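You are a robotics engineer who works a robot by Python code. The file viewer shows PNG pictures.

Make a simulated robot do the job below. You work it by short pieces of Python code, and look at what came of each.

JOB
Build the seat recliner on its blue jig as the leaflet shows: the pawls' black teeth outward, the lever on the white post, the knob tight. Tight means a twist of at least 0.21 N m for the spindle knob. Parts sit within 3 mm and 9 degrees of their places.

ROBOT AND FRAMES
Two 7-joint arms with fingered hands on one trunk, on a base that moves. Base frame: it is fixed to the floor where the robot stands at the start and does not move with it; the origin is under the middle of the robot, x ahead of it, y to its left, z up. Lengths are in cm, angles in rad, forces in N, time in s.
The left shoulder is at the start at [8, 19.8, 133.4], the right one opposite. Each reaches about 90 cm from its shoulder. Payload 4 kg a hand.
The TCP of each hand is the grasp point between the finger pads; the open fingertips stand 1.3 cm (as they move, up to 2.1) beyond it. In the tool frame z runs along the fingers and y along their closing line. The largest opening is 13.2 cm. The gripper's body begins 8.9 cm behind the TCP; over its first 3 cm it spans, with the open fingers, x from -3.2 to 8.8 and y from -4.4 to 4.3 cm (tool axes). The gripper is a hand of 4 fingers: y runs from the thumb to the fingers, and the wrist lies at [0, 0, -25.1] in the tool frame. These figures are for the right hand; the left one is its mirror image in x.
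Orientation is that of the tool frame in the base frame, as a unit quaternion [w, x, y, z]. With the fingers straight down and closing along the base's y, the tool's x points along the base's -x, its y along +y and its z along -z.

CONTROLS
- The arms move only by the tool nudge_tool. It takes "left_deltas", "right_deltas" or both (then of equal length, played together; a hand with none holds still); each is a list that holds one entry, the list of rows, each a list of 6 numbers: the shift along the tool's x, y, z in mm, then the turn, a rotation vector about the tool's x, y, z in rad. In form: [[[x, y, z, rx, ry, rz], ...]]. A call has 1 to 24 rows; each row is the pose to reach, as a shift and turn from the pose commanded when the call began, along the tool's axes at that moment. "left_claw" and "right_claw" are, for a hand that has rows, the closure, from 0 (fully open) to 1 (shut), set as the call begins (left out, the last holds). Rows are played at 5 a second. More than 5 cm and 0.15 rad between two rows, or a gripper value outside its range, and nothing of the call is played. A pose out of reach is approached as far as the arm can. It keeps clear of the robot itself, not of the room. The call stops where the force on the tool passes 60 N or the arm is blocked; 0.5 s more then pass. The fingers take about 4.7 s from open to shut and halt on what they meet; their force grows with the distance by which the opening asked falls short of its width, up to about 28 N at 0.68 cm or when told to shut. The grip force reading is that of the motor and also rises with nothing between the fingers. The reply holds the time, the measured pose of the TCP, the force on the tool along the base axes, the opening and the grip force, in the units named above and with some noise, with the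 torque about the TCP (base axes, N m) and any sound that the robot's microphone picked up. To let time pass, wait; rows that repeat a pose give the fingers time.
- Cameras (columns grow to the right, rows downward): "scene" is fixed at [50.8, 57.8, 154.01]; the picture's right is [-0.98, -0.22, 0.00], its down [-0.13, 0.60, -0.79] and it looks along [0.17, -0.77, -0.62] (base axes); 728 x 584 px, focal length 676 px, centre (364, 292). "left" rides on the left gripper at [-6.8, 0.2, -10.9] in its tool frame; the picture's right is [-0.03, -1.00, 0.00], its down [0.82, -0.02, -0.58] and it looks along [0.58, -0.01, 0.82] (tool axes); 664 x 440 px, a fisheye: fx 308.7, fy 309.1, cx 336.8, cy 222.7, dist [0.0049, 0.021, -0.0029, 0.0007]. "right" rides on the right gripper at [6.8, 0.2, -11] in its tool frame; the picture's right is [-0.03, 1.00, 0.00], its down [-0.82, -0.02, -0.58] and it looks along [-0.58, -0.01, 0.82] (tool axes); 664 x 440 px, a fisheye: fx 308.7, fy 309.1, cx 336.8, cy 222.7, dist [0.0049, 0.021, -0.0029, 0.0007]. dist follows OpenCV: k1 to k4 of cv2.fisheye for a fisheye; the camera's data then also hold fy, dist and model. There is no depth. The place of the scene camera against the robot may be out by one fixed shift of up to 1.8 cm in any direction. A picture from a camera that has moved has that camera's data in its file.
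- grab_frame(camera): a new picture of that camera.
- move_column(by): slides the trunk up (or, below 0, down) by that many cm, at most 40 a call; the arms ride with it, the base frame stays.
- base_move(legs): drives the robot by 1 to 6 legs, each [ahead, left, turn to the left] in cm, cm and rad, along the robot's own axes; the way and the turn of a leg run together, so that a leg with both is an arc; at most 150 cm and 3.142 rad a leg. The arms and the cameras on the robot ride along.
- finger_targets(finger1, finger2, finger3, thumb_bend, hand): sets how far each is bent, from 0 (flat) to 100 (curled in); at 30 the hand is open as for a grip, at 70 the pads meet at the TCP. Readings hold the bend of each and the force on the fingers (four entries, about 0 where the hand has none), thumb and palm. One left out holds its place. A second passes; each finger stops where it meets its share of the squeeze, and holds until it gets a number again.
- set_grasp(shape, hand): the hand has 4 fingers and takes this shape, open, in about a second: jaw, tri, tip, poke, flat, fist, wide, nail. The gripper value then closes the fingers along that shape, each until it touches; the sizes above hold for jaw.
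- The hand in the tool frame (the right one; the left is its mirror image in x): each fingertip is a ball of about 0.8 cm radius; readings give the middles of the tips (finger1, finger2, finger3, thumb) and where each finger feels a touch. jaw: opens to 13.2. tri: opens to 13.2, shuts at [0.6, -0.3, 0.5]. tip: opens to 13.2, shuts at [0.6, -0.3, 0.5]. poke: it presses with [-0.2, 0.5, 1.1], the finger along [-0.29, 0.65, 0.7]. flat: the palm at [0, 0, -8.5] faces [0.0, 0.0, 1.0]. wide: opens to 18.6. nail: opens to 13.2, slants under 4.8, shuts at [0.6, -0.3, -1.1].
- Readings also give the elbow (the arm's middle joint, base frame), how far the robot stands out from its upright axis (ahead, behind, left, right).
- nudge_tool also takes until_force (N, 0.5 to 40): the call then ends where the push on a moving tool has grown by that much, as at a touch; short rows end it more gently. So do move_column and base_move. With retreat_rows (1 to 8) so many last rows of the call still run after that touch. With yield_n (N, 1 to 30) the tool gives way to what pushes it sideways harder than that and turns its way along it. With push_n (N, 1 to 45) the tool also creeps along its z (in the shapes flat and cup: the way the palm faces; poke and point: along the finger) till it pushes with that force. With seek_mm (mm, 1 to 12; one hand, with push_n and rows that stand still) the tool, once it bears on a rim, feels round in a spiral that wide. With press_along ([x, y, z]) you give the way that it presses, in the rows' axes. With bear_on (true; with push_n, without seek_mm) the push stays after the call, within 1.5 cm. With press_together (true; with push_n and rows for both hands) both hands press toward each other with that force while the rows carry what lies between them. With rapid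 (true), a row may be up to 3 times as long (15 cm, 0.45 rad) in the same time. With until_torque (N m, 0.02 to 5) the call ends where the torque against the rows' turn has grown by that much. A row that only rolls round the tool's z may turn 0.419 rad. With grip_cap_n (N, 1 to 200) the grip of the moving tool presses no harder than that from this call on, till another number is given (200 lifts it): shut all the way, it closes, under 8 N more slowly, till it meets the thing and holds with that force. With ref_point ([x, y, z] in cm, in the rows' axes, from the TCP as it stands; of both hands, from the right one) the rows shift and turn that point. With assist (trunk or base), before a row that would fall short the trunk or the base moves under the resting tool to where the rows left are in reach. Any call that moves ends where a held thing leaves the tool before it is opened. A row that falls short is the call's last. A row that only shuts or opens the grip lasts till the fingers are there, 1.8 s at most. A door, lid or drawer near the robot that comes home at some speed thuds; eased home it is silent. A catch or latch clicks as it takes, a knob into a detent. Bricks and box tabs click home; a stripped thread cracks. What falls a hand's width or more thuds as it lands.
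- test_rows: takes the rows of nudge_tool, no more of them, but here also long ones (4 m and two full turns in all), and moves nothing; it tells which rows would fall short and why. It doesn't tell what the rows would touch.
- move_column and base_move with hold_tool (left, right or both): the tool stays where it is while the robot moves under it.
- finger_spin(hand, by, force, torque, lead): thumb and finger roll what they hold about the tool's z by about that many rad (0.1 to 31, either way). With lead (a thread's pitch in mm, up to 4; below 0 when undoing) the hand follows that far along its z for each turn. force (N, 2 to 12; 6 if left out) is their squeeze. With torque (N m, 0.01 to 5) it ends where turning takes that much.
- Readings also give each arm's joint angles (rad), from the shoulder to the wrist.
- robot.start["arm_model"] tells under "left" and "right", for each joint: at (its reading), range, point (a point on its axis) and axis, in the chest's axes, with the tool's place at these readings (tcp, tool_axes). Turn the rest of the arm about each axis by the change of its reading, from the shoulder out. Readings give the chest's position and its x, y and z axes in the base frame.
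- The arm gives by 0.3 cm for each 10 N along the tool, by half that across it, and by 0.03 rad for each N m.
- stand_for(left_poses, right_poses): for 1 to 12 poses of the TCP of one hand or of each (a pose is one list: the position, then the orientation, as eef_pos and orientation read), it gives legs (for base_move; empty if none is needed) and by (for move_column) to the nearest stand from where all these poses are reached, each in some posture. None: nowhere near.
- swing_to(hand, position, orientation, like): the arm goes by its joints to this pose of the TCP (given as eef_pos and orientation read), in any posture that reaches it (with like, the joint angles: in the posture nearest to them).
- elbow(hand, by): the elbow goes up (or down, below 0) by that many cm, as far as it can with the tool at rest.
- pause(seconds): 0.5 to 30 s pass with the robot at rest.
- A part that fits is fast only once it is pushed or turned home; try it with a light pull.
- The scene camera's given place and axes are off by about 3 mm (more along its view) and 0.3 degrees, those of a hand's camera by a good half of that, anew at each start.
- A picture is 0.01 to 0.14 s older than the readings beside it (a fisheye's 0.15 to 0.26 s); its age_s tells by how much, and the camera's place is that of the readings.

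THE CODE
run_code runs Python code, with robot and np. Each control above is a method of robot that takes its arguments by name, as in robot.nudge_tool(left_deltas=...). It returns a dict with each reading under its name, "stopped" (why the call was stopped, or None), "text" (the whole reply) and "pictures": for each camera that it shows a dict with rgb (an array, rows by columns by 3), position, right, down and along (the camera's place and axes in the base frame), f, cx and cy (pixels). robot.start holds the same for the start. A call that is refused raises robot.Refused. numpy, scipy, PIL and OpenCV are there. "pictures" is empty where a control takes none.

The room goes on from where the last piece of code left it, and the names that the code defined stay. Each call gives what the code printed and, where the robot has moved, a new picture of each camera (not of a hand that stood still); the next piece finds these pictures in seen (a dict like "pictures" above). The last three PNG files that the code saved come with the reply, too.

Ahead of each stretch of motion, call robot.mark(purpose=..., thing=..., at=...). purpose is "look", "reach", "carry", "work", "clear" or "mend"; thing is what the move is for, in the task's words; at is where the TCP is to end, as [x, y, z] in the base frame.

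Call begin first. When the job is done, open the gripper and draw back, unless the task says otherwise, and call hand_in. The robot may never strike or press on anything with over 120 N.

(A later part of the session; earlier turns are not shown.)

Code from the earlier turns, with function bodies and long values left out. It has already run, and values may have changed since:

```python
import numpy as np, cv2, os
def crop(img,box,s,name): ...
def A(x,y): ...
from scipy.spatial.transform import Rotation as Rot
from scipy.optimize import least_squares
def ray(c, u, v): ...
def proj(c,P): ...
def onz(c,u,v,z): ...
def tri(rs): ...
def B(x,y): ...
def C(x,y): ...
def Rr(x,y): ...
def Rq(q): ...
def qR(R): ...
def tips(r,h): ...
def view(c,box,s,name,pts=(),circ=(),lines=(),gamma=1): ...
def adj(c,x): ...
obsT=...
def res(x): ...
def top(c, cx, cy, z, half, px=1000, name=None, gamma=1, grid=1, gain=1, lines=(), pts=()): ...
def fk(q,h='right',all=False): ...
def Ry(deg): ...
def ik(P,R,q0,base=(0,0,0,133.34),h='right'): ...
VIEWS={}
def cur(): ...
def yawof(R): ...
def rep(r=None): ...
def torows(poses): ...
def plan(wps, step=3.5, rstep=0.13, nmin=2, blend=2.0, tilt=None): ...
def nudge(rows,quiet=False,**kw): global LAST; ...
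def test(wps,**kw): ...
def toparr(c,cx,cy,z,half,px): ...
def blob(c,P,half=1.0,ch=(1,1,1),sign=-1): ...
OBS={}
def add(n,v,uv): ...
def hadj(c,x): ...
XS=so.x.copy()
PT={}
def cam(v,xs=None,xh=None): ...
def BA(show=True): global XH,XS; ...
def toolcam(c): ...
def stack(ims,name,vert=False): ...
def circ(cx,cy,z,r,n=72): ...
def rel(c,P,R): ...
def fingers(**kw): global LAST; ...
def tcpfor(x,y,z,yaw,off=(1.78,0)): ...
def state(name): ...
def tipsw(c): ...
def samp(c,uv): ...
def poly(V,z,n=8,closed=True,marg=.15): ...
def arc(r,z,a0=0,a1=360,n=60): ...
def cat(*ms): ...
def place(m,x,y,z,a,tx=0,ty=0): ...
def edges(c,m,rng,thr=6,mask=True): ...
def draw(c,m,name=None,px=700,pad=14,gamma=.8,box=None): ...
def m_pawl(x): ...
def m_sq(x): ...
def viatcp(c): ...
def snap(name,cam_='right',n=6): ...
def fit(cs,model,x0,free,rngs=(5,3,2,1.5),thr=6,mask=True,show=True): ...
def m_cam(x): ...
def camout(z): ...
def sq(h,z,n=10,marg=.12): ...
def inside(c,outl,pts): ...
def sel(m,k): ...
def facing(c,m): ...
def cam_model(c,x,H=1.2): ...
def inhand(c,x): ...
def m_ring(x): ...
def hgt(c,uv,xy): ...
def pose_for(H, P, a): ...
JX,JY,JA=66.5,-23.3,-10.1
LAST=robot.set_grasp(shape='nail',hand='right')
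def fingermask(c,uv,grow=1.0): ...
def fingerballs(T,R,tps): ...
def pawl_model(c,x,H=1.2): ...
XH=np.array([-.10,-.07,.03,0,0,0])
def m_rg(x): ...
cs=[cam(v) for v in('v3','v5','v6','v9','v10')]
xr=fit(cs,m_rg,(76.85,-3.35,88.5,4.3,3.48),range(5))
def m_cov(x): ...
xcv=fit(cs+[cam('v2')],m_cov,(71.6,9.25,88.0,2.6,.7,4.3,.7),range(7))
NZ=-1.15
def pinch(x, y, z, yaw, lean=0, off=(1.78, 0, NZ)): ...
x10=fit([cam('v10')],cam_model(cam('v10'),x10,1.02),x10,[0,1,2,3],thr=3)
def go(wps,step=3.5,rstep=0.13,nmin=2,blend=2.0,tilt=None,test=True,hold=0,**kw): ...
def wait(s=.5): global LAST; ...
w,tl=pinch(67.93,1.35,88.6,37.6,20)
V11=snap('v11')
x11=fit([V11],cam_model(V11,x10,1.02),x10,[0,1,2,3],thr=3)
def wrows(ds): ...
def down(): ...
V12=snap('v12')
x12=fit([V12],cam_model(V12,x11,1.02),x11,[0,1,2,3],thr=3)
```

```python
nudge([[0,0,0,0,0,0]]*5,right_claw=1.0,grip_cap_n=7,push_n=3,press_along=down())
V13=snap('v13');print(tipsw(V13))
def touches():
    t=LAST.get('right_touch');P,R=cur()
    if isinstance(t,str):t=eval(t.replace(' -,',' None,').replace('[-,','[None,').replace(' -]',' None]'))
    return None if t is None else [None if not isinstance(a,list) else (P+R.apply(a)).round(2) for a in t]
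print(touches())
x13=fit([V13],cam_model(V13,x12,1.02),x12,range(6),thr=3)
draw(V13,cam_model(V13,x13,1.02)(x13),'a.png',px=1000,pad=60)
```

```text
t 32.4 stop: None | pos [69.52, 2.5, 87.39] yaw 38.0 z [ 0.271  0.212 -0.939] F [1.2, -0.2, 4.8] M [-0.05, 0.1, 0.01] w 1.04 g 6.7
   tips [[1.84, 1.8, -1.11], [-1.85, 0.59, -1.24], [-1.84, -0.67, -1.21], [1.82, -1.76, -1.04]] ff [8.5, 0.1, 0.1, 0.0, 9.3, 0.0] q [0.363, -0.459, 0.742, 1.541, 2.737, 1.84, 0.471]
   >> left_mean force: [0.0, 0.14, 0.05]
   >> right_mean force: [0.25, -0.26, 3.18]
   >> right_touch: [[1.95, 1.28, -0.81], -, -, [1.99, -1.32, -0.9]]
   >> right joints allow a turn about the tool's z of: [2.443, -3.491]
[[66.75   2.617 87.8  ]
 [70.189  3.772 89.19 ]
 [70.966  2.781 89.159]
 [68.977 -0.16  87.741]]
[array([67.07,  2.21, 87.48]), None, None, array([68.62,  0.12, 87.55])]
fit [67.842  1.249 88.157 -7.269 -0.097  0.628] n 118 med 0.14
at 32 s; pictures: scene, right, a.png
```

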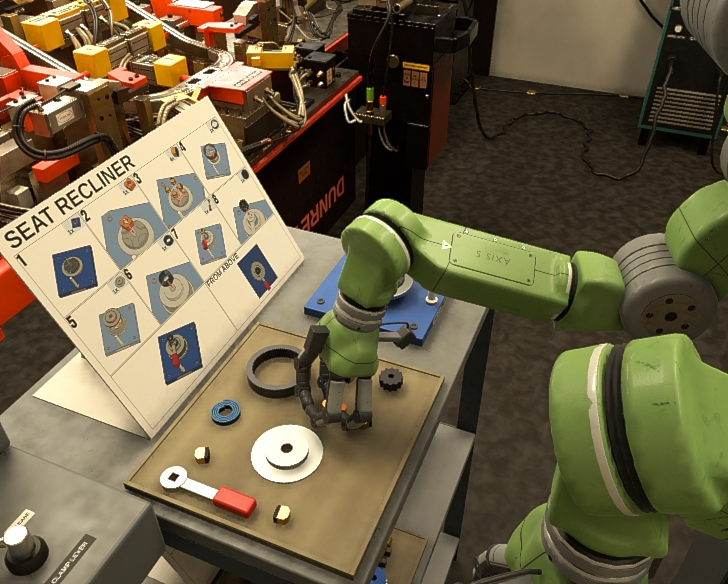

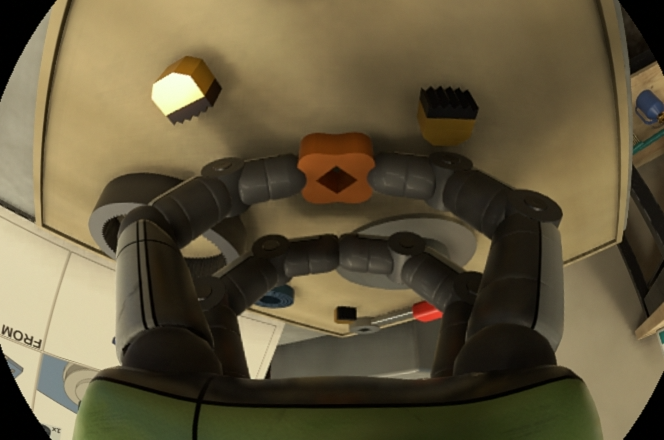

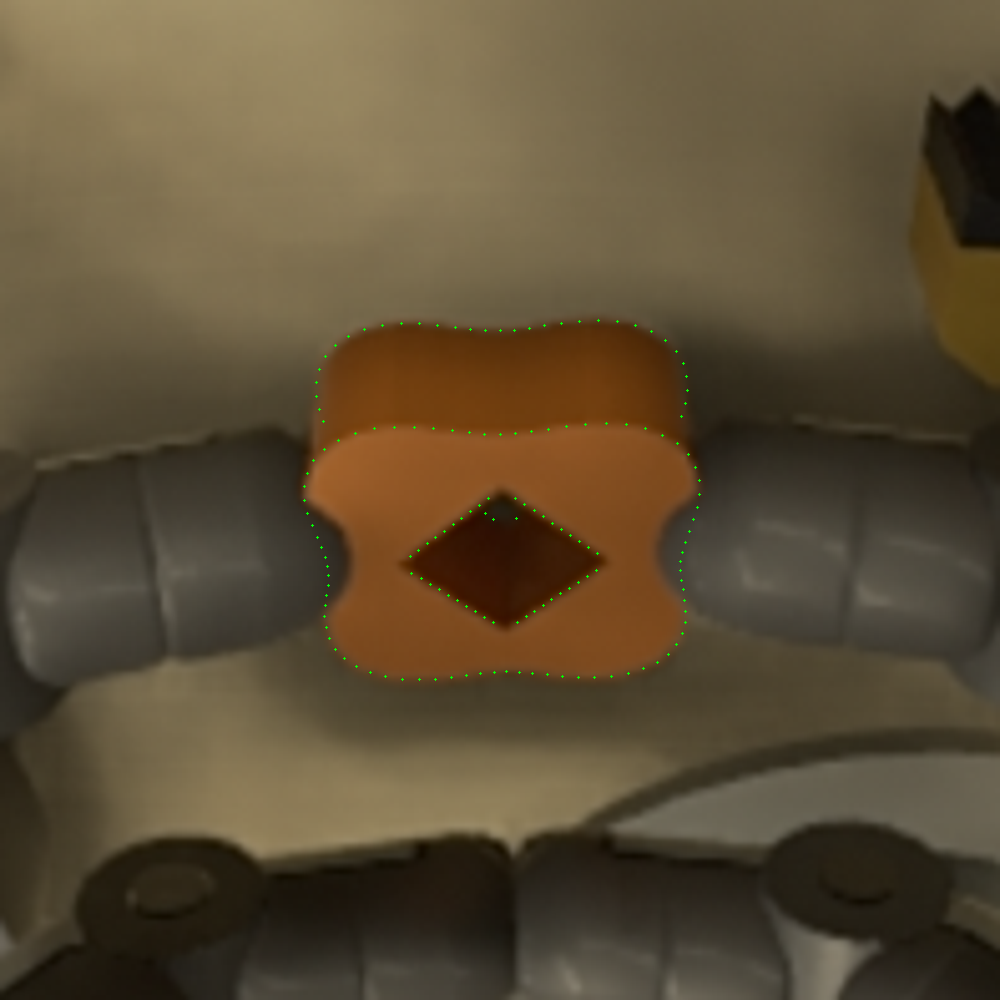

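```python
print('before',inhand(V13,x13)[0])
robot.mark(purpose='carry',thing='cam',at=[68.2,-22.1,91.6])
nudge(wrows([(0,0,z) for z in(.4,1.0,1.6,2.0,2.0,2.0)]))
def predict(c,H):
    P=c['tcp']+c['R'].apply(H[0]);R=c['R']*H[1];m=R.as_matrix();a=np.degrees(np.arctan2(m[1,0]-m[0,1],m[0,0]+m[1,1]))
    t=np.degrees((R*Rot.from_euler('z',-a,degrees=True)).as_rotvec());return np.r_[P,a,t[:2]]
V14=snap('v14');x=predict(V14,inhand(V13,x13))
x14=fit([V14],cam_model(V14,x,1.02),x,range(6),thr=3);print('after',inhand(V14,x14)[0],touches(),tipsw(V14))
draw(V14,cam_model(V14,x14,1.02)(x14),'a.png',px=1000,pad=60)
```

```text
before [ 1.701  0.049 -1.44 ]
t 33.7 stop: None | pos [69.63, 2.46, 89.15] yaw 37.8 z [ 0.27   0.209 -0.94 ] F [-0.2, -0.7, 0.5] M [-0.01, 0.03, 0.0] w 1.04 g 3.3
   tips [[1.84, 1.8, -1.11], [-1.77, 0.62, -1.15], [-1.84, -0.67, -1.21], [1.75, -1.91, -0.92]] ff [4.5, 0.0, 0.1, 0.0, 4.5, 0.0] q [0.367, -0.471, 0.782, 1.564, 2.704, 1.908, 0.445]
   >> left_mean force: [0.24, 0.45, 0.34]
   >> right_mean force: [-0.1, -0.1, -0.35]
   >> right_touch: [[1.99, 1.19, -1.13], -, -, [1.91, -1.34, -1.11]]
   >> right joints allow a turn about the tool's z of: [2.618, -3.491]
fit [67.942  1.192 89.892 -6.233 -0.391  2.975] n 121 med 0.18
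after [ 1.73   0.032 -1.418] [array([67.12,  2.02, 89.53]), None, None, array([68.73,  0.07, 89.54])] [[66.861  2.591 89.565]
 [70.255  3.729 90.835]
 [71.081  2.738 90.915]
 [69.252 -0.25  89.418]]
at 34 s; pictures: scene, right, a.png
```

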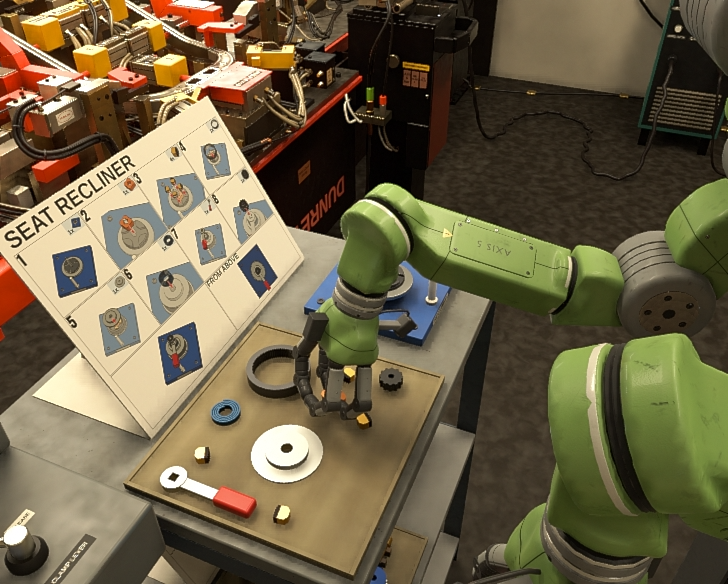

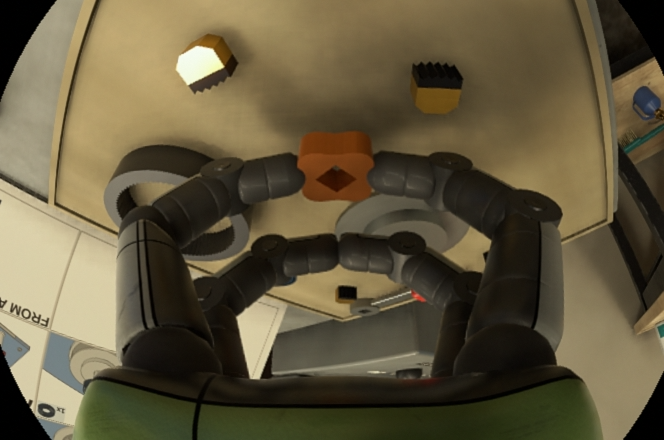

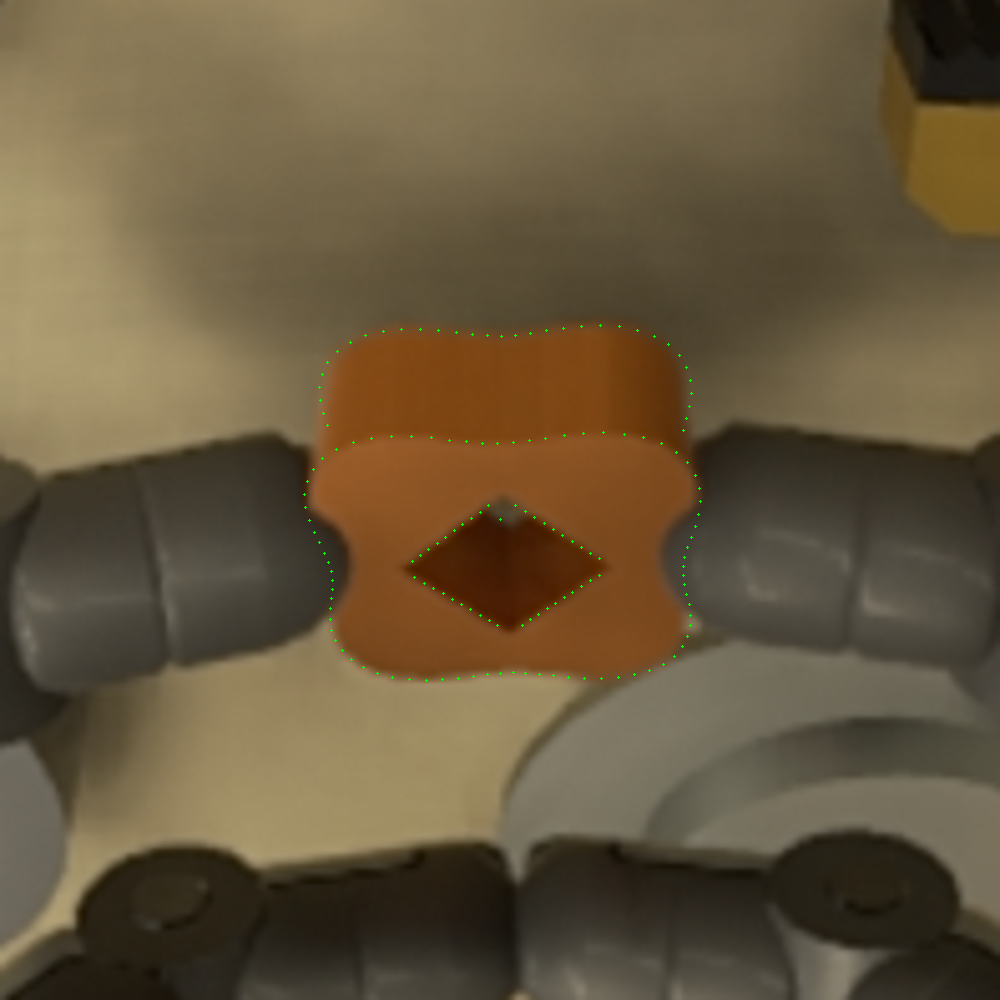

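```python
H=inhand(V14,x14)
w,tl=pose_for(H,(JX,JY,99.2),JA);print(w,tl)
go([[70.8,0,96,37],[70.8,-14,99.3,35],w],tilt=tl,blend=6,step=2.2,hold=2)
V15=snap('v15');S15=snap('s15','scene');x=predict(V15,H)
x15=fit([V15],cam_model(V15,x,1.02),x,range(6),thr=3);print('after',inhand(V15,x15)[0],touches())
view(V15,(230,20,450,220),6,'a.png',gamma=.7)
```

```text
[68.30549352194382, -22.146794414929666, 98.55476778167625, 34.18975944961039] [ 0.198 -0.341 -0.   ]
t 37.2 stop: None | pos [68.35, -21.99, 98.46] yaw 34.5 z [ 0.332  0.194 -0.923] F [0.6, -1.0, -1.4] M [-0.01, -0.03, 0.01] w 1.02 g 3.0
   tips [[1.82, 1.92, -1.02], [-1.77, 0.62, -1.15], [-1.8, -0.63, -1.07], [1.84, -1.76, -0.98]] ff [3.7, 0.1, 0.0, 0.0, 3.7, 0.1] q [1.112, -0.433, 1.087, 1.405, 2.62, 2.382, -0.405]
   >> left_mean force: [0.47, -0.04, -0.38]
   >> right_mean force: [-0.11, -0.17, -0.25]
   >> right_touch: [[1.85, 1.3, -1.07], -, -, [1.89, -1.2, -1.1]]
   >> right joints allow a turn about the tool's z of: [3.665, -2.618]
fit [ 66.593 -23.089  99.02  -11.306  -1.956  -1.076] n 119 med 0.15
after [ 1.697  0.063 -1.314] [array([ 65.86, -22.1 ,  98.7 ]), None, None, array([ 67.23, -24.19,  98.79])]
at 37 s; pictures: scene, right, a.png
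```

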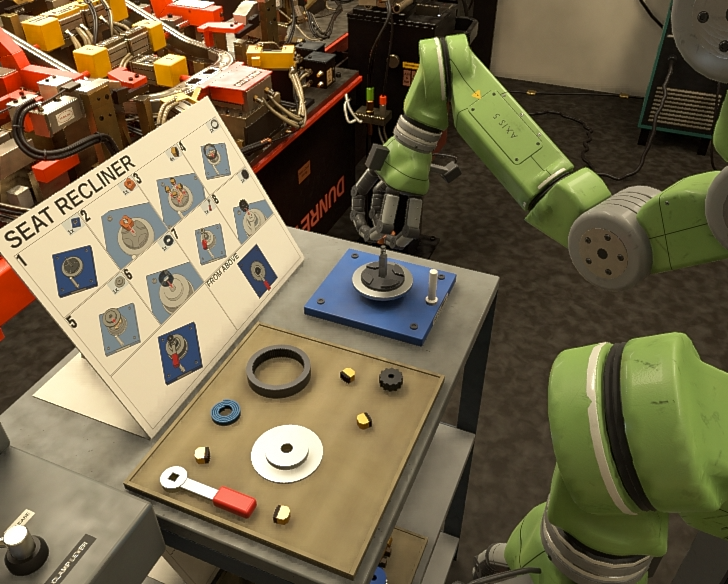

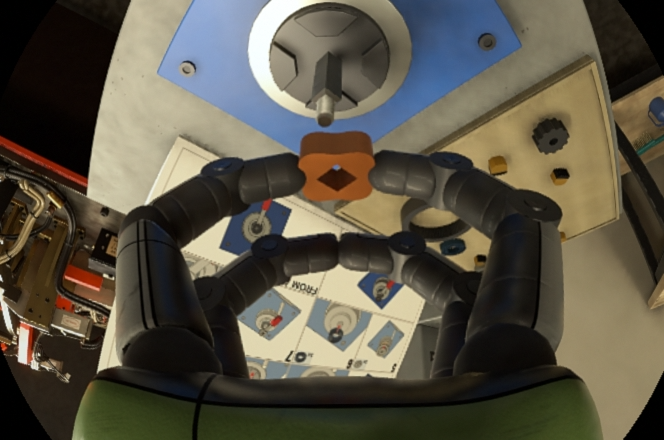

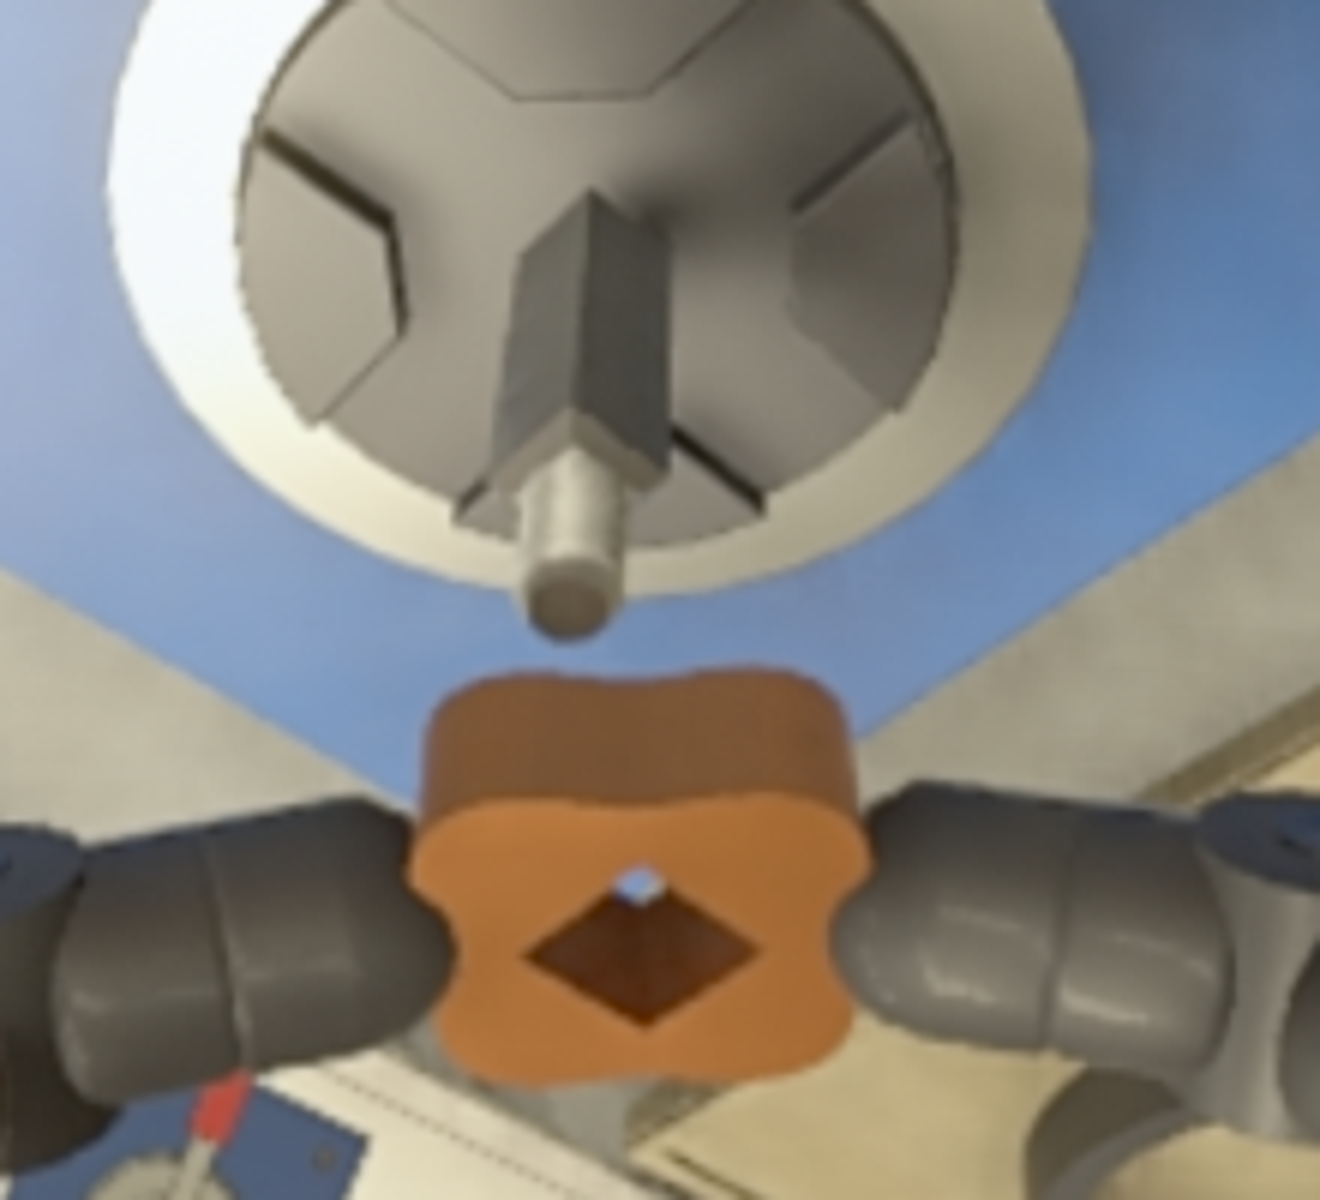

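```python
raw=VIEWS['v15']
for n,P,ch in(('scrL',(60.5,-16.1,87.9),(0,0,1)),('scrFR',(73,-31.5,87.9),(0,0,1)),('knob',(61.7,-4.8,88.6),(1,1,1))):
    uv,Q,a=blob(V15,P,1.1,ch);print(n,uv,Q,a);add(n,'v15',uv)
def guides(z,cw,r,ri,n=8):
    ms=[]
    for k in range(4):
        R=Rot.from_euler('z',90*k,degrees=True);e=np.sqrt(r*r-cw*cw)
        m=poly([(cw,e),(cw,ri),(ri,cw),(e,cw)],z,n,closed=False);ms.append((R.apply(m[0]),R.apply(m[1])))
    return cat(*ms)
def vert(pts,z0,z1,n=12):
    P=np.array([[p[0],p[1],z] for p in pts for z in np.linspace(z0,z1,n)]);return P,np.tile([0,0,1.],(len(P),1))
def occl_spindle(c,m,J,hs=.45,top=5.5,extra=2.5):
    box=place(vert([(hs,hs),(-hs,hs),(-hs,-hs),(hs,-hs)],0,top,2),*J[:4])[0]
    hull=cv2.convexHull(proj(c,box).astype(np.float32))
    return np.array([cv2.pointPolygonTest(hull,(float(u),float(v)),True) for u,v in proj(c,m[0])])<-extra
# J: x,y,z(plate),a, r_flange, dz_flange, cw, ri, h_guide, hs, z_shoulder, z_top, r_plate
def jig_parts(J):
    return dict(fl=arc(J[4],-J[5],n=90),gd=guides(J[8],J[6],3.2,J[7]),gb=guides(0,J[6],3.2,J[7]),sh=sq(J[9],J[10],6),sb=sq(J[9],0,6),ve=vert([(J[9],J[9]),(-J[9],J[9]),(-J[9],-J[9]),(J[9],-J[9])],.3,J[10]-.3),pl=cat(*[arc(J[12],0,90*k-13,90*k+14,8) for k in range(4)]),tp=arc(J[13],J[11],n=16))
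def jig_model(c,J):
    ps=jig_parts(J);W={k:place(m,*J[:4]) for k,m in ps.items()};K={}
    for k in('fl','gd'):K[k]=occl_spindle(c,W[k],J)
    K['pl']=occl_spindle(c,W['pl'],J)&(facing(c,W['pl'])<0)
    K['gb']=occl_spindle(c,W['gb'],J)&(facing(c,W['gb'])>.25)
    K['sh']=facing(c,W['sh'])>0;K['sb']=facing(c,W['sb'])>0
    d=np.linalg.norm(W['ve'][0][::12,:2]-c['position'][:2],axis=1);K['ve']=np.repeat(d<d.max(),12);K['tp']=np.ones(16,bool)
    return lambda y:place(cat(*[sel(m,K[k]) for k,m in jig_parts(y).items()]),*y[:4])
BA()
V15=cam('v15')
Q=onz(V15,230+597/6,20+250/6,90.5);print(Q)
J=np.array([Q[0],Q[1],90.5,-10.1,4.58,.5,.9,1.7,.3,.42,3.9,5.5,3.25,.25])
J=fit([V15],jig_model(V15,J),J,[0,1,3,4,5,6,7,8,9,10,11,12,13],thr=4)
draw(V15,jig_model(V15,J)(J),'a.png',px=1400,box=(235,0,425,140))
```

```text
scrL [487.045  41.848] [ 60.774 -15.916  87.9  ] 1.2489468750000003
scrFR [191.027  64.868] [ 72.816 -31.029  87.9  ] 0.3578953125000001
knob [553.521 141.837] [61.931 -4.632 88.6  ] 0.5242703125000001
XS [ 0.671 -0.786 -1.702  0.005  0.005  0.003] XH [ 0.129  0.021 -0.25 ] [-3.003  4.038  3.132] sd [0.108 0.132 0.125] [1.742 1.584 1.832]
knob [61.557 -4.606 88.713] [0.1  0.12 0.12] {'sc': (0.1, 0.2), 'r0': (-0.1, 0.1), 'v1': (0.2, -1.3), 'v2': (-1.1, 0.8), 'v15': (0.2, 0.1)}
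cover [71.383  9.269 88.234] [0.14 0.13 0.16] {'sc': (0.1, 0.1), 'v1': (0.5, -0.2), 'v2': (-0.8, 0.6)}
lever [82.7   15.894 88.036] [0.19 0.14 0.17] {'sc': (0.0, 0.0), 'v1': (0.4, 0.0), 'v2': (-0.6, 0.1)}
cam [68.059 -0.498 88.195] [0.13 0.15 0.18] {'sc': (-0.1, -0.1), 'v1': (0.3, -0.2)}
scrL [ 60.38  -15.868  87.865] [0.1  0.12 0.13] {'sc': (-0.0, 0.0), 'r0': (0.2, -0.1), 'v1': (0.1, -1.0), 'v2': (-0.5, 1.1), 'v15': (0.1, -0.1)}
scrFL [ 74.936 -18.259  88.005] [0.17 0.23 0.24] {'sc': (-0.0, -0.2), 'v1': (0.4, -0.7), 'v2': (0.3, 0.4), 'v3': (-0.1, -0.1)}
scrR [ 58.152 -28.675  87.75 ] [0.13 0.16 0.17] {'sc': (-0.0, -0.1), 'r0': (0.1, -0.2)}
scrFR [ 72.698 -31.216  87.624] [0.17 0.13 0.2 ] {'sc': (0.4, 0.4), 'v15': (-0.3, 0.4)}
post [ 58.805 -22.217  93.471] [0.12 0.14 0.14] {'sc': (-0.0, -0.0), 'r0': (0.0, -0.0)}
cornL [ 58.823 -13.699  87.66 ] [0.13 0.13 0.14] {'sc': (-0.3, -0.0), 'r0': (0.2, 0.0), 'v1': (-0.1, -1.8)}
cornR [ 55.896 -30.174  87.544] [0.13 0.17 0.17] {'sc': (0.0, 0.0), 'r0': (-0.0, 0.0)}
P1 [67.419 -4.706 87.976] [0.12 0.13 0.18] {'v2': (-1.5, 0.4), 'v3': (-1.8, -0.2), 'v4': (0.3, 0.0), 'v5': (0.5, -0.8), 'v6': (0.6, 0.2), 'v7': (-2.7, -2.1), 'v8': (2.8, 3.1), 'v9': (-0.2, -0.2), 'v10': (-0.1, 1.0)}
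P2 [63.605  2.766 87.816] [0.1  0.12 0.15] {'v2': (-0.6, 0.1), 'v3': (-1.2, -0.3), 'v4': (0.0, 0.3), 'v5': (0.7, -0.3), 'v6': (0.8, 0.4), 'v7': (-0.2, -2.2), 'v8': (-0.1, 3.3), 'v9': (0.2, -0.4), 'v10': (-0.4, 0.2)}
cam2 [67.387  2.301 88.112] [0.11 0.12 0.16] {'s3': (-0.2, -0.1), 'v4': (0.1, -0.1)}
[ 66.598 -23.618  90.5  ]
fit [ 66.879 -23.49   90.5    -9.65    4.781   1.11    0.903   1.691   0.008   0.514   3.895   4.907   3.072   0.392] n 249 med 0.14
at 37 s; pictures: a.png
```

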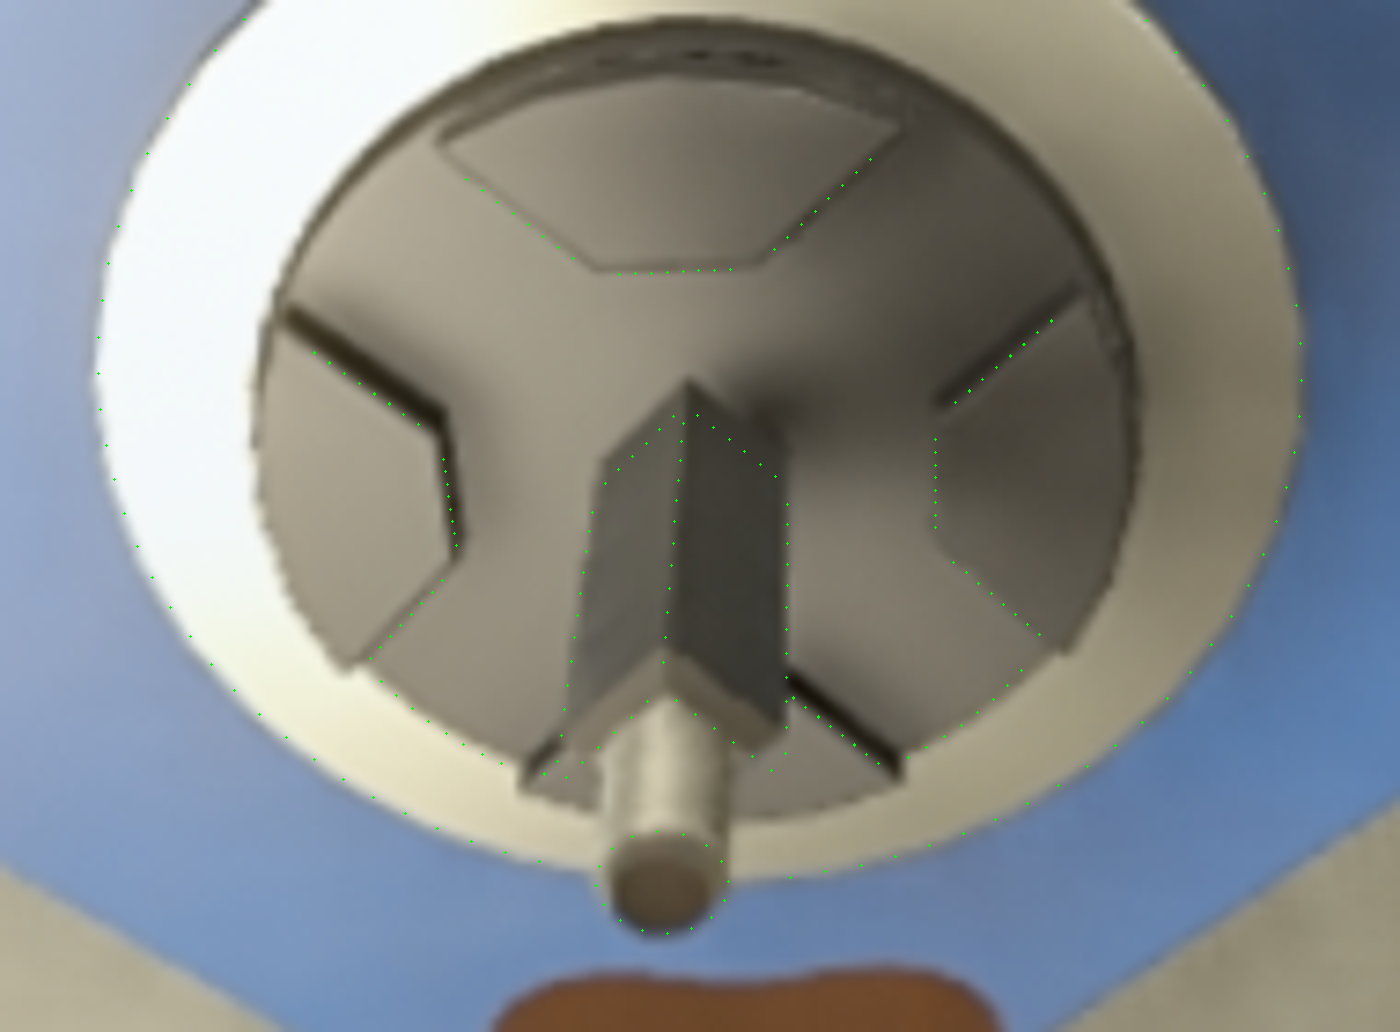

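```python
add('scrFR','v15',(188.0,69.0));add('knob','v15',blob(cam('v15'),onz(cam('v15'),552,137,88.6),.8)[0])
im=stack([view(V15,(176,56,200,80),20,'a.png'),view(V15,(528,113,576,161),10,'a.png')],'b.png');print(OBS['knob']['v15'])
add('scrFR','v15',blob(cam('v15'),onz(cam('v15'),188,68.5,87.9),1.2,(-1,0,1))[0]);print(OBS['scrFR']['v15'])
TOOLOBS=[(np.array([1.80,0.02,-1.05]),proj(toolcam(hadj(raw,np.array([-.10,-.07,.03,0,0,0]))),[1.815,.05,-1.05]))]
def D(x,y):return (235+x/7.368,y/7.368)
# jig points in jig axes; G=[X,Y,Z,a,hs,zsh,ztop,cw,ri,e,hg]
JOBS=[('v15',lambda G:(-G[4],-G[4],0),D(689,378)),('v15',lambda G:(G[4],-G[4],0),D(603,462)),
('v15',lambda G:(-G[4],-G[4],G[5]),D(667,645)),('v15',lambda G:(G[4],-G[4],G[5]),D(562,742)),('v15',lambda G:(-G[4],G[4],G[5]),D(787,725)),('v15',lambda G:(0,0,G[6]),D(661,893)),
('v15',lambda G:(-G[7],-G[8],G[10]),D(598,266)),('v15',lambda G:(-G[8],-G[7],G[10]),D(757,262)),('v15',lambda G:(-G[7],-G[9],G[10]),D(438,145)),('v15',lambda G:(-G[9],-G[7],G[10]),D(905,128)),
('v15',lambda G:(G[7],-G[8],G[10]),D(430,433)),('v15',lambda G:(G[8],-G[7],G[10]),D(449,560)),('v15',lambda G:(G[7],-G[9],G[10]),D(277,327)),('v15',lambda G:(G[9],-G[7],G[10]),D(345,674)),
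('v15',lambda G:(G[7],-G[8],0),D(447,406)),('v15',lambda G:(G[7],-G[9],0),D(291,303)),('v15',lambda G:(-G[7],G[9],G[10]),D(1066,654)),('v15',lambda G:(G[9],G[7],G[10]),D(521,791)),('v15',lambda G:(G[7],G[9],G[10]),D(901,783)),
('sc',lambda G:(0,0,G[6]),(368+368/24,238+198/24)),('sc',lambda G:(-G[4],G[4],0),(368+402/24,238+957/24))]
xs=fit([cam('sc')],m_ring,(66.4,-23.3,90.1,4.6),[0,1,3]);JOBS.append(('sc',lambda G:(0,0,-G[11]),proj(cam('sc'),xs[:3])))
xs=fit([V15],m_ring,(66.88,-23.49,89.39,4.78),[0,1,3]);JOBS.append(('v15',lambda G:(0,0,-G[11]),proj(V15,xs[:3])))
xs=fit([cam('v1')],m_ring,(66.5,-23.3,90.2,4.55),[0,1,3]);JOBS.append(('v1',lambda G:(0,0,-G[11]),proj(cam('v1'),xs[:3])))
G=np.array([66.5,-23.4,90.5,-10.1,.45,3.6,5.4,.9,1.7,3.05,.3,.5]);STALE={'v2':3,'v7':4,'v8':8}
VX={}
def BA(show=False):
    global XS,XH,G
    names=[n for n in OBS if len(OBS[n])>1]
    X0=np.array([tri([ray(cam(v),*uv) for v,uv in OBS[n].items()])[0] for n in names])
    vs=sorted(set(v for n in names for v in OBS[n])|set(o[0] for o in JOBS));hv=[v for v in vs if VIEWS[v].get('model')];nG=len(G);i0=12+nG;i1=i0+6*len(hv)
    def cams(x):
        return {v:cam(v,x[:6],x[6:12]+(x[i0+6*hv.index(v):][:6] if v in hv else 0)) for v in vs}
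    def f(x):
        cs=cams(x);X=x[i1:].reshape(-1,3);g=x[12:i0];r=[];Rg=Rot.from_euler('z',g[3],degrees=True).as_matrix()
        for v,fn,uv in JOBS:r+=list((proj(cs[v],Rg@fn(g)+g[:3])-uv)/.4)
        for n,P in zip(names,X):
            for v,uv in OBS[n].items():r+=list((proj(cs[v],P)-uv)/(0.4 if v in hv else .25))
        for P,uv in obsT:r+=list((proj(cs['sc'],P)-uv)/2.0)
        tcm=toolcam(hadj(raw,x[6:12]))
        for P,uv in TOOLOBS:r+=list((proj(tcm,P)-uv)/1.0)
        for i,v in enumerate(hv):r+=list(x[i0+6*i:][:6]/np.array([.04]*3+[.0012]*3)/STALE.get(v,1))
        return np.r_[r,x[:3]/1.2,x[3:6]/.005,x[6:9]/.25,x[9:12]/.004]
    s=least_squares(f,np.r_[XS,XH,G,np.zeros(6*len(hv)),X0.ravel()],loss='soft_l1',x_scale='jac',max_nfev=25);XS=s.x[:6];XH=s.x[6:12];G=s.x[12:i0]
    sd=np.sqrt(np.diag(np.linalg.inv(s.jac.T@s.jac)))
    print('XS',XS,'XH',XH[:3],XH[3:]*1000,'sd',sd[6:9],sd[9:12]*1000);print('G',G,'\nsd',sd[12:i0]);print('jig res',(s.fun[:2*len(JOBS)]*.4).round(1))
    for i,v in enumerate(hv):VX[v]=s.x[i0+6*i:][:6]
    print({v:VX[v][:3].round(2).tolist() for v in hv})
    for n,P in zip(names,s.x[i1:].reshape(-1,3)):PT[n]=P
    print({n:P.round(2).tolist() for n,P in PT.items()})
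BA()
V15=cam('v15');x15=fit([V15],cam_model(V15,x15,1.02),x15,range(6),thr=3);print(inhand(V15,x15)[0])
```

```text
[553.511 141.838]
[187.177  69.414]
fit [ 66.513 -23.143  90.1     4.604] n 88 med 0.09
fit [ 66.878 -23.499  89.39    4.782] n 68 med 0.16
fit [ 66.555 -23.3    90.2     4.598] n 65 med 0.09
XS [ 0.208 -0.462 -1.502  0.003 -0.003  0.004] XH [ 0.107 -0.051 -0.476] [-2.297  3.093  4.955] sd [0.075 0.065 0.141] [1.82  1.979 2.301]
G [ 66.676 -23.71   90.72  -10.266   0.49    3.734   5.334   0.902   1.68    3.079   0.441   0.584] 
sd [0.111 0.09  0.137 0.211 0.009 0.044 0.047 0.009 0.016 0.017 0.032 0.051]
jig res [-0.1 -0.1 -0.3 -0.  -0.1 -0.1  0.1 -0.3 -0.4  1.1  0.2  0.1 -0.1 -0.   0.1 -0.3  0.   0.1 -0.2 -0.2  0.7  0.1  0.5 -0.   0.4 -0.1 -0.1  0.  -0.7  0.2 -0.
 -0.3  0.   0.1  0.1  0.3 -0.1  0.1  0.1  0.2 -0.   0.1  0.3 -0.4  0.1  0.1  0.2 -0.2]
{'r0': [-0.0, 0.02, -0.01], 'v1': [0.06, 0.02, 0.0], 'v10': [-0.02, 0.0, -0.01], 'v15': [-0.02, -0.01, 0.01], 'v2': [-0.1, -0.11, 0.05], 'v3': [0.01, -0.04, -0.03], 'v4': [-0.0, -0.01, 0.02], 'v5': [0.02, 0.01, 0.01], 'v6': [-0.01, 0.01, -0.0], 'v7': [0.12, -0.04, -0.14], 'v8': [-0.23, 0.1, 0.47], 'v9': [0.01, -0.01, 0.01]}
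{'knob': [61.66, -4.69, 88.94], 'cover': [71.57, 9.14, 88.33], 'lever': [82.98, 15.77, 88.13], 'cam': [68.21, -0.67, 88.28], 'scrL': [60.45, -15.96, 88.11], 'scrFL': [75.16, -18.58, 88.11], 'scrR': [58.25, -28.81, 88.0], 'post': [58.87, -22.32, 93.73], 'cornL': [58.91, -13.78, 87.88], 'cornR': [55.99, -30.31, 87.78], 'P1': [67.46, -4.73, 88.3], 'P2': [63.69, 2.64, 88.28], 'cam2': [67.49, 2.25, 88.32], 'scrFR': [72.97, -31.43, 88.07]}
fit [ 66.239 -23.297  99.382 -11.581  -1.926  -0.831] n 119 med 0.14
[ 1.936  0.08  -1.806]
at 37 s; pictures: a.png, b.png
```

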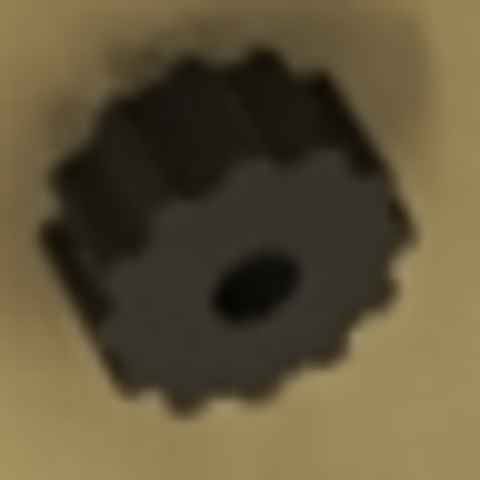

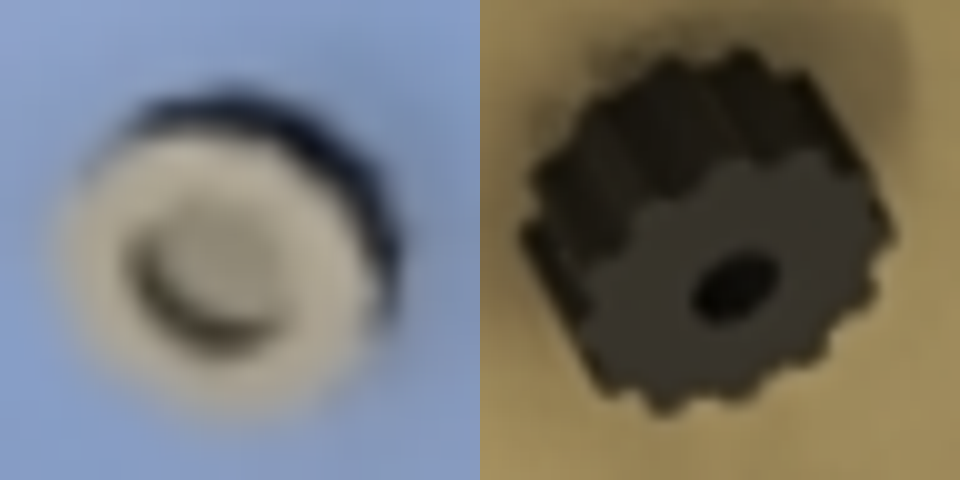

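```python
def rescale(c,x,k):
    x=x.copy();x[:3]=c['position']+(x[:3]-c['position'])*k;return x
def partmove(x,target,a,n=4,hold=1,extra=(),level=1.0):
    # rows that bring the part (pose x) level to target with angle a, as a change from the present pose
    P0,R0_=cur();Rp=Rot.from_rotvec(np.radians([x[4]*level,x[5]*level,0]))*Rot.from_euler('z',x[3],degrees=True)
    dR=(Rot.from_euler('z',a,degrees=True)*Rp.inv()).as_rotvec();ps=[]
    for u in list((1-np.cos(np.pi*np.arange(1,n+1)/n))/2)+[1]*hold:
        Ru=Rot.from_rotvec(dR*u);ps.append((x[:3]+(np.array(target)-x[:3])*u+Ru.apply(P0-x[:3]),Ru*R0_))
    e=ps[-1]
    for d in extra:ps.append((e[0]+d,e[1]))
    return torows(ps)
def jig_parts(J):
    hs,zs,zt,cw,ri,e,hg,df=G[4:12]
    return dict(fl=arc(RFL,-df,n=90),gd=guides(hg,cw,3.2,ri),gb=guides(0,cw,3.2,ri),sh=sq(hs,zs,6),sb=sq(hs,0,6),ve=vert([(hs,hs),(-hs,hs),(-hs,-hs),(hs,-hs)],.3,zs-.3),pl=cat(*[arc(3.2,0,90*k-12,90*k+14,8) for k in range(4)]),tp=arc(.3,zt,n=16))
RFL=fit([V15],m_ring,(G[0],G[1],G[2]-G[11],4.6),[3])[3]
xc=rescale(V15,x15,1.02)
nudge(partmove(xc,(G[0],G[1],97.55),G[3],n=3,hold=1))
V16=snap('v16');S16=snap('s16','scene');x=predict(V16,inhand(V15,x15))
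x16=fit([V16],cam_model(V16,x,1.02),x,range(6),thr=3);print(inhand(V16,x16)[0],touches())
def masked(c,mod,x0,blockers):
    P=mod(x0)[0];k=np.ones(len(P),bool)
    for b in blockers:
        hull=cv2.convexHull(proj(c,b).astype(np.float32));k&=np.array([cv2.pointPolygonTest(hull,(float(u),float(v)),True) for u,v in proj(c,P)])<-3
    return lambda y:sel(mod(y),k)
def camhull(x):return place(cat(camout(0),camout(-1.02)),*x[:6])[0]
jm=masked(V16,jig_model(V16,G),G,[camhull(x16)]);J16=fit([V16],jm,G[:4],range(4),rngs=(3,2,1.5,1),thr=4)
print(rescale(V16,x16,1.02))
draw(V16,cat(jm(J16),cam_model(V16,x16,1.02)(x16)),'a.png',px=1200,box=(235,0,435,215))
```

```text
fit [ 66.676 -23.71   90.137   4.628] n 68 med 0.17
t 38.5 stop: None | pos [68.59, -22.41, 96.86] yaw 35.2 z [ 0.319  0.232 -0.919] F [0.2, 0.0, -0.4] M [0.02, 0.01, -0.02] w 1.02 g 2.7
   tips [[1.82, 1.92, -1.02], [-1.77, 0.62, -1.15], [-1.8, -0.63, -1.07], [1.84, -1.76, -0.98]] ff [3.7, 0.0, 0.0, 0.0, 3.7, 0.1] q [1.134, -0.387, 1.047, 1.347, 2.658, 2.368, -0.428]
   >> right_touch: [[1.92, 1.32, -1.12], -, -, [1.95, -1.38, -1.11]]
   >> right joints allow a turn about the tool's z of: [3.665, -2.618]
fit [ 66.506 -23.792  97.763 -10.164   0.36    0.067] n 120 med 0.16
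[ 1.941  0.08  -1.815] [array([ 66.03, -22.61,  97.14]), None, None, array([ 67.57, -24.83,  97.1 ])]
fit [ 66.589 -23.699  90.773 -10.14 ] n 240 med 0.27
[ 66.642 -23.697  97.625 -10.164   0.36    0.067]
at 38 s; pictures: scene, right, a.png
```

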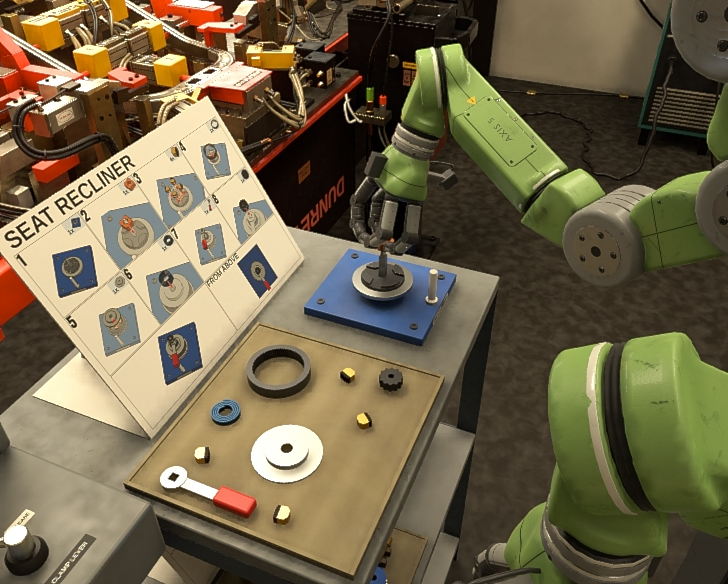

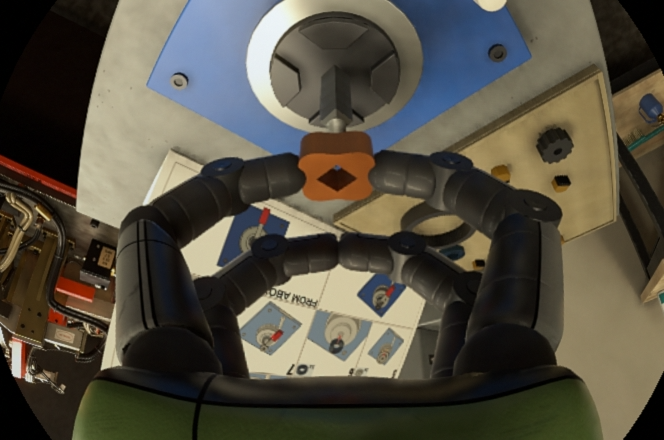

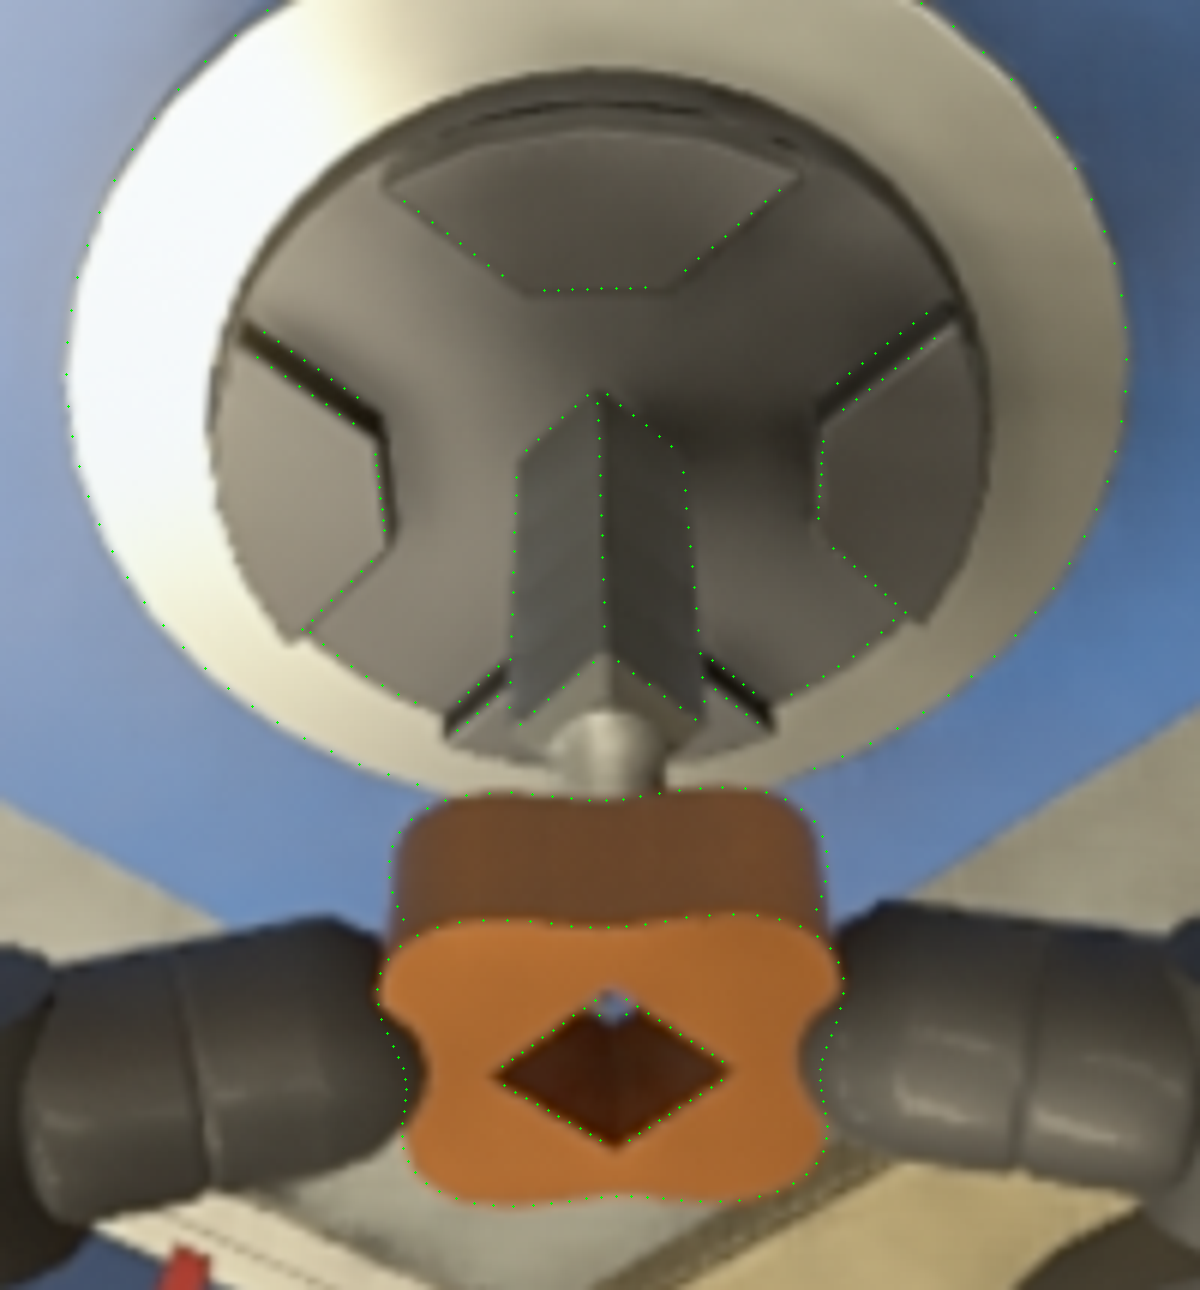

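```python
nudge(wrows([(-.04,0,-z) for z in(.25,.5,.75,1.0,1.3,1.6,1.8,1.8)]),until_force=2)
def look_cam(nm,prev,xprev):
    V=snap(nm);x=predict(V,inhand(prev,xprev))
    x=fit([V],cam_model(V,x,1.02),x,range(6),thr=3);print(inhand(V,x)[0],touches())
    jm=masked(V,jig_model(V,G),G,[camhull(x)]);J=fit([V],jm,G[:4],range(4),rngs=(4,3,2,1.5,1),thr=4)
    print('rescaled',rescale(V,x,1.02))
    draw(V,cat(jm(J),cam_model(V,x,1.02)(x),place(arc(.3,G[6],n=16),*J)),'a.png',px=1100,pad=10);return V,x,J
V17,x17,J17=look_cam('v17',V16,x16)
```

```text
t 40.3 stop: None | pos [68.56, -22.66, 95.16] yaw 35.2 z [ 0.319  0.232 -0.919] F [0.2, -1.5, -0.6] M [0.03, -0.03, 0.02] w 1.02 g 2.7
   tips [[1.82, 1.92, -1.02], [-1.77, 0.62, -1.15], [-1.8, -0.63, -1.07], [1.84, -1.76, -0.98]] ff [3.6, 0.0, 0.0, 0.0, 3.7, 0.1] q [1.134, -0.377, 0.997, 1.349, 2.697, 2.304, -0.4]
   >> right_touch: [[1.85, 1.32, -1.07], -, -, [1.92, -1.31, -1.14]]
   >> right joints allow a turn about the tool's z of: [3.491, -2.618]
fit [ 66.486 -24.04   96.051  -9.666   0.567   0.165] n 120 med 0.23
[ 1.937  0.075 -1.801] [array([ 66.07, -22.81,  95.42]), None, None, array([ 67.51, -25.01,  95.44])]
fit [ 66.68  -23.971  90.782  -9.968] n 183 med 0.34
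rescaled [ 66.622 -23.946  95.913  -9.666   0.567   0.165]
at 40 s; pictures: scene, right, a.png
```

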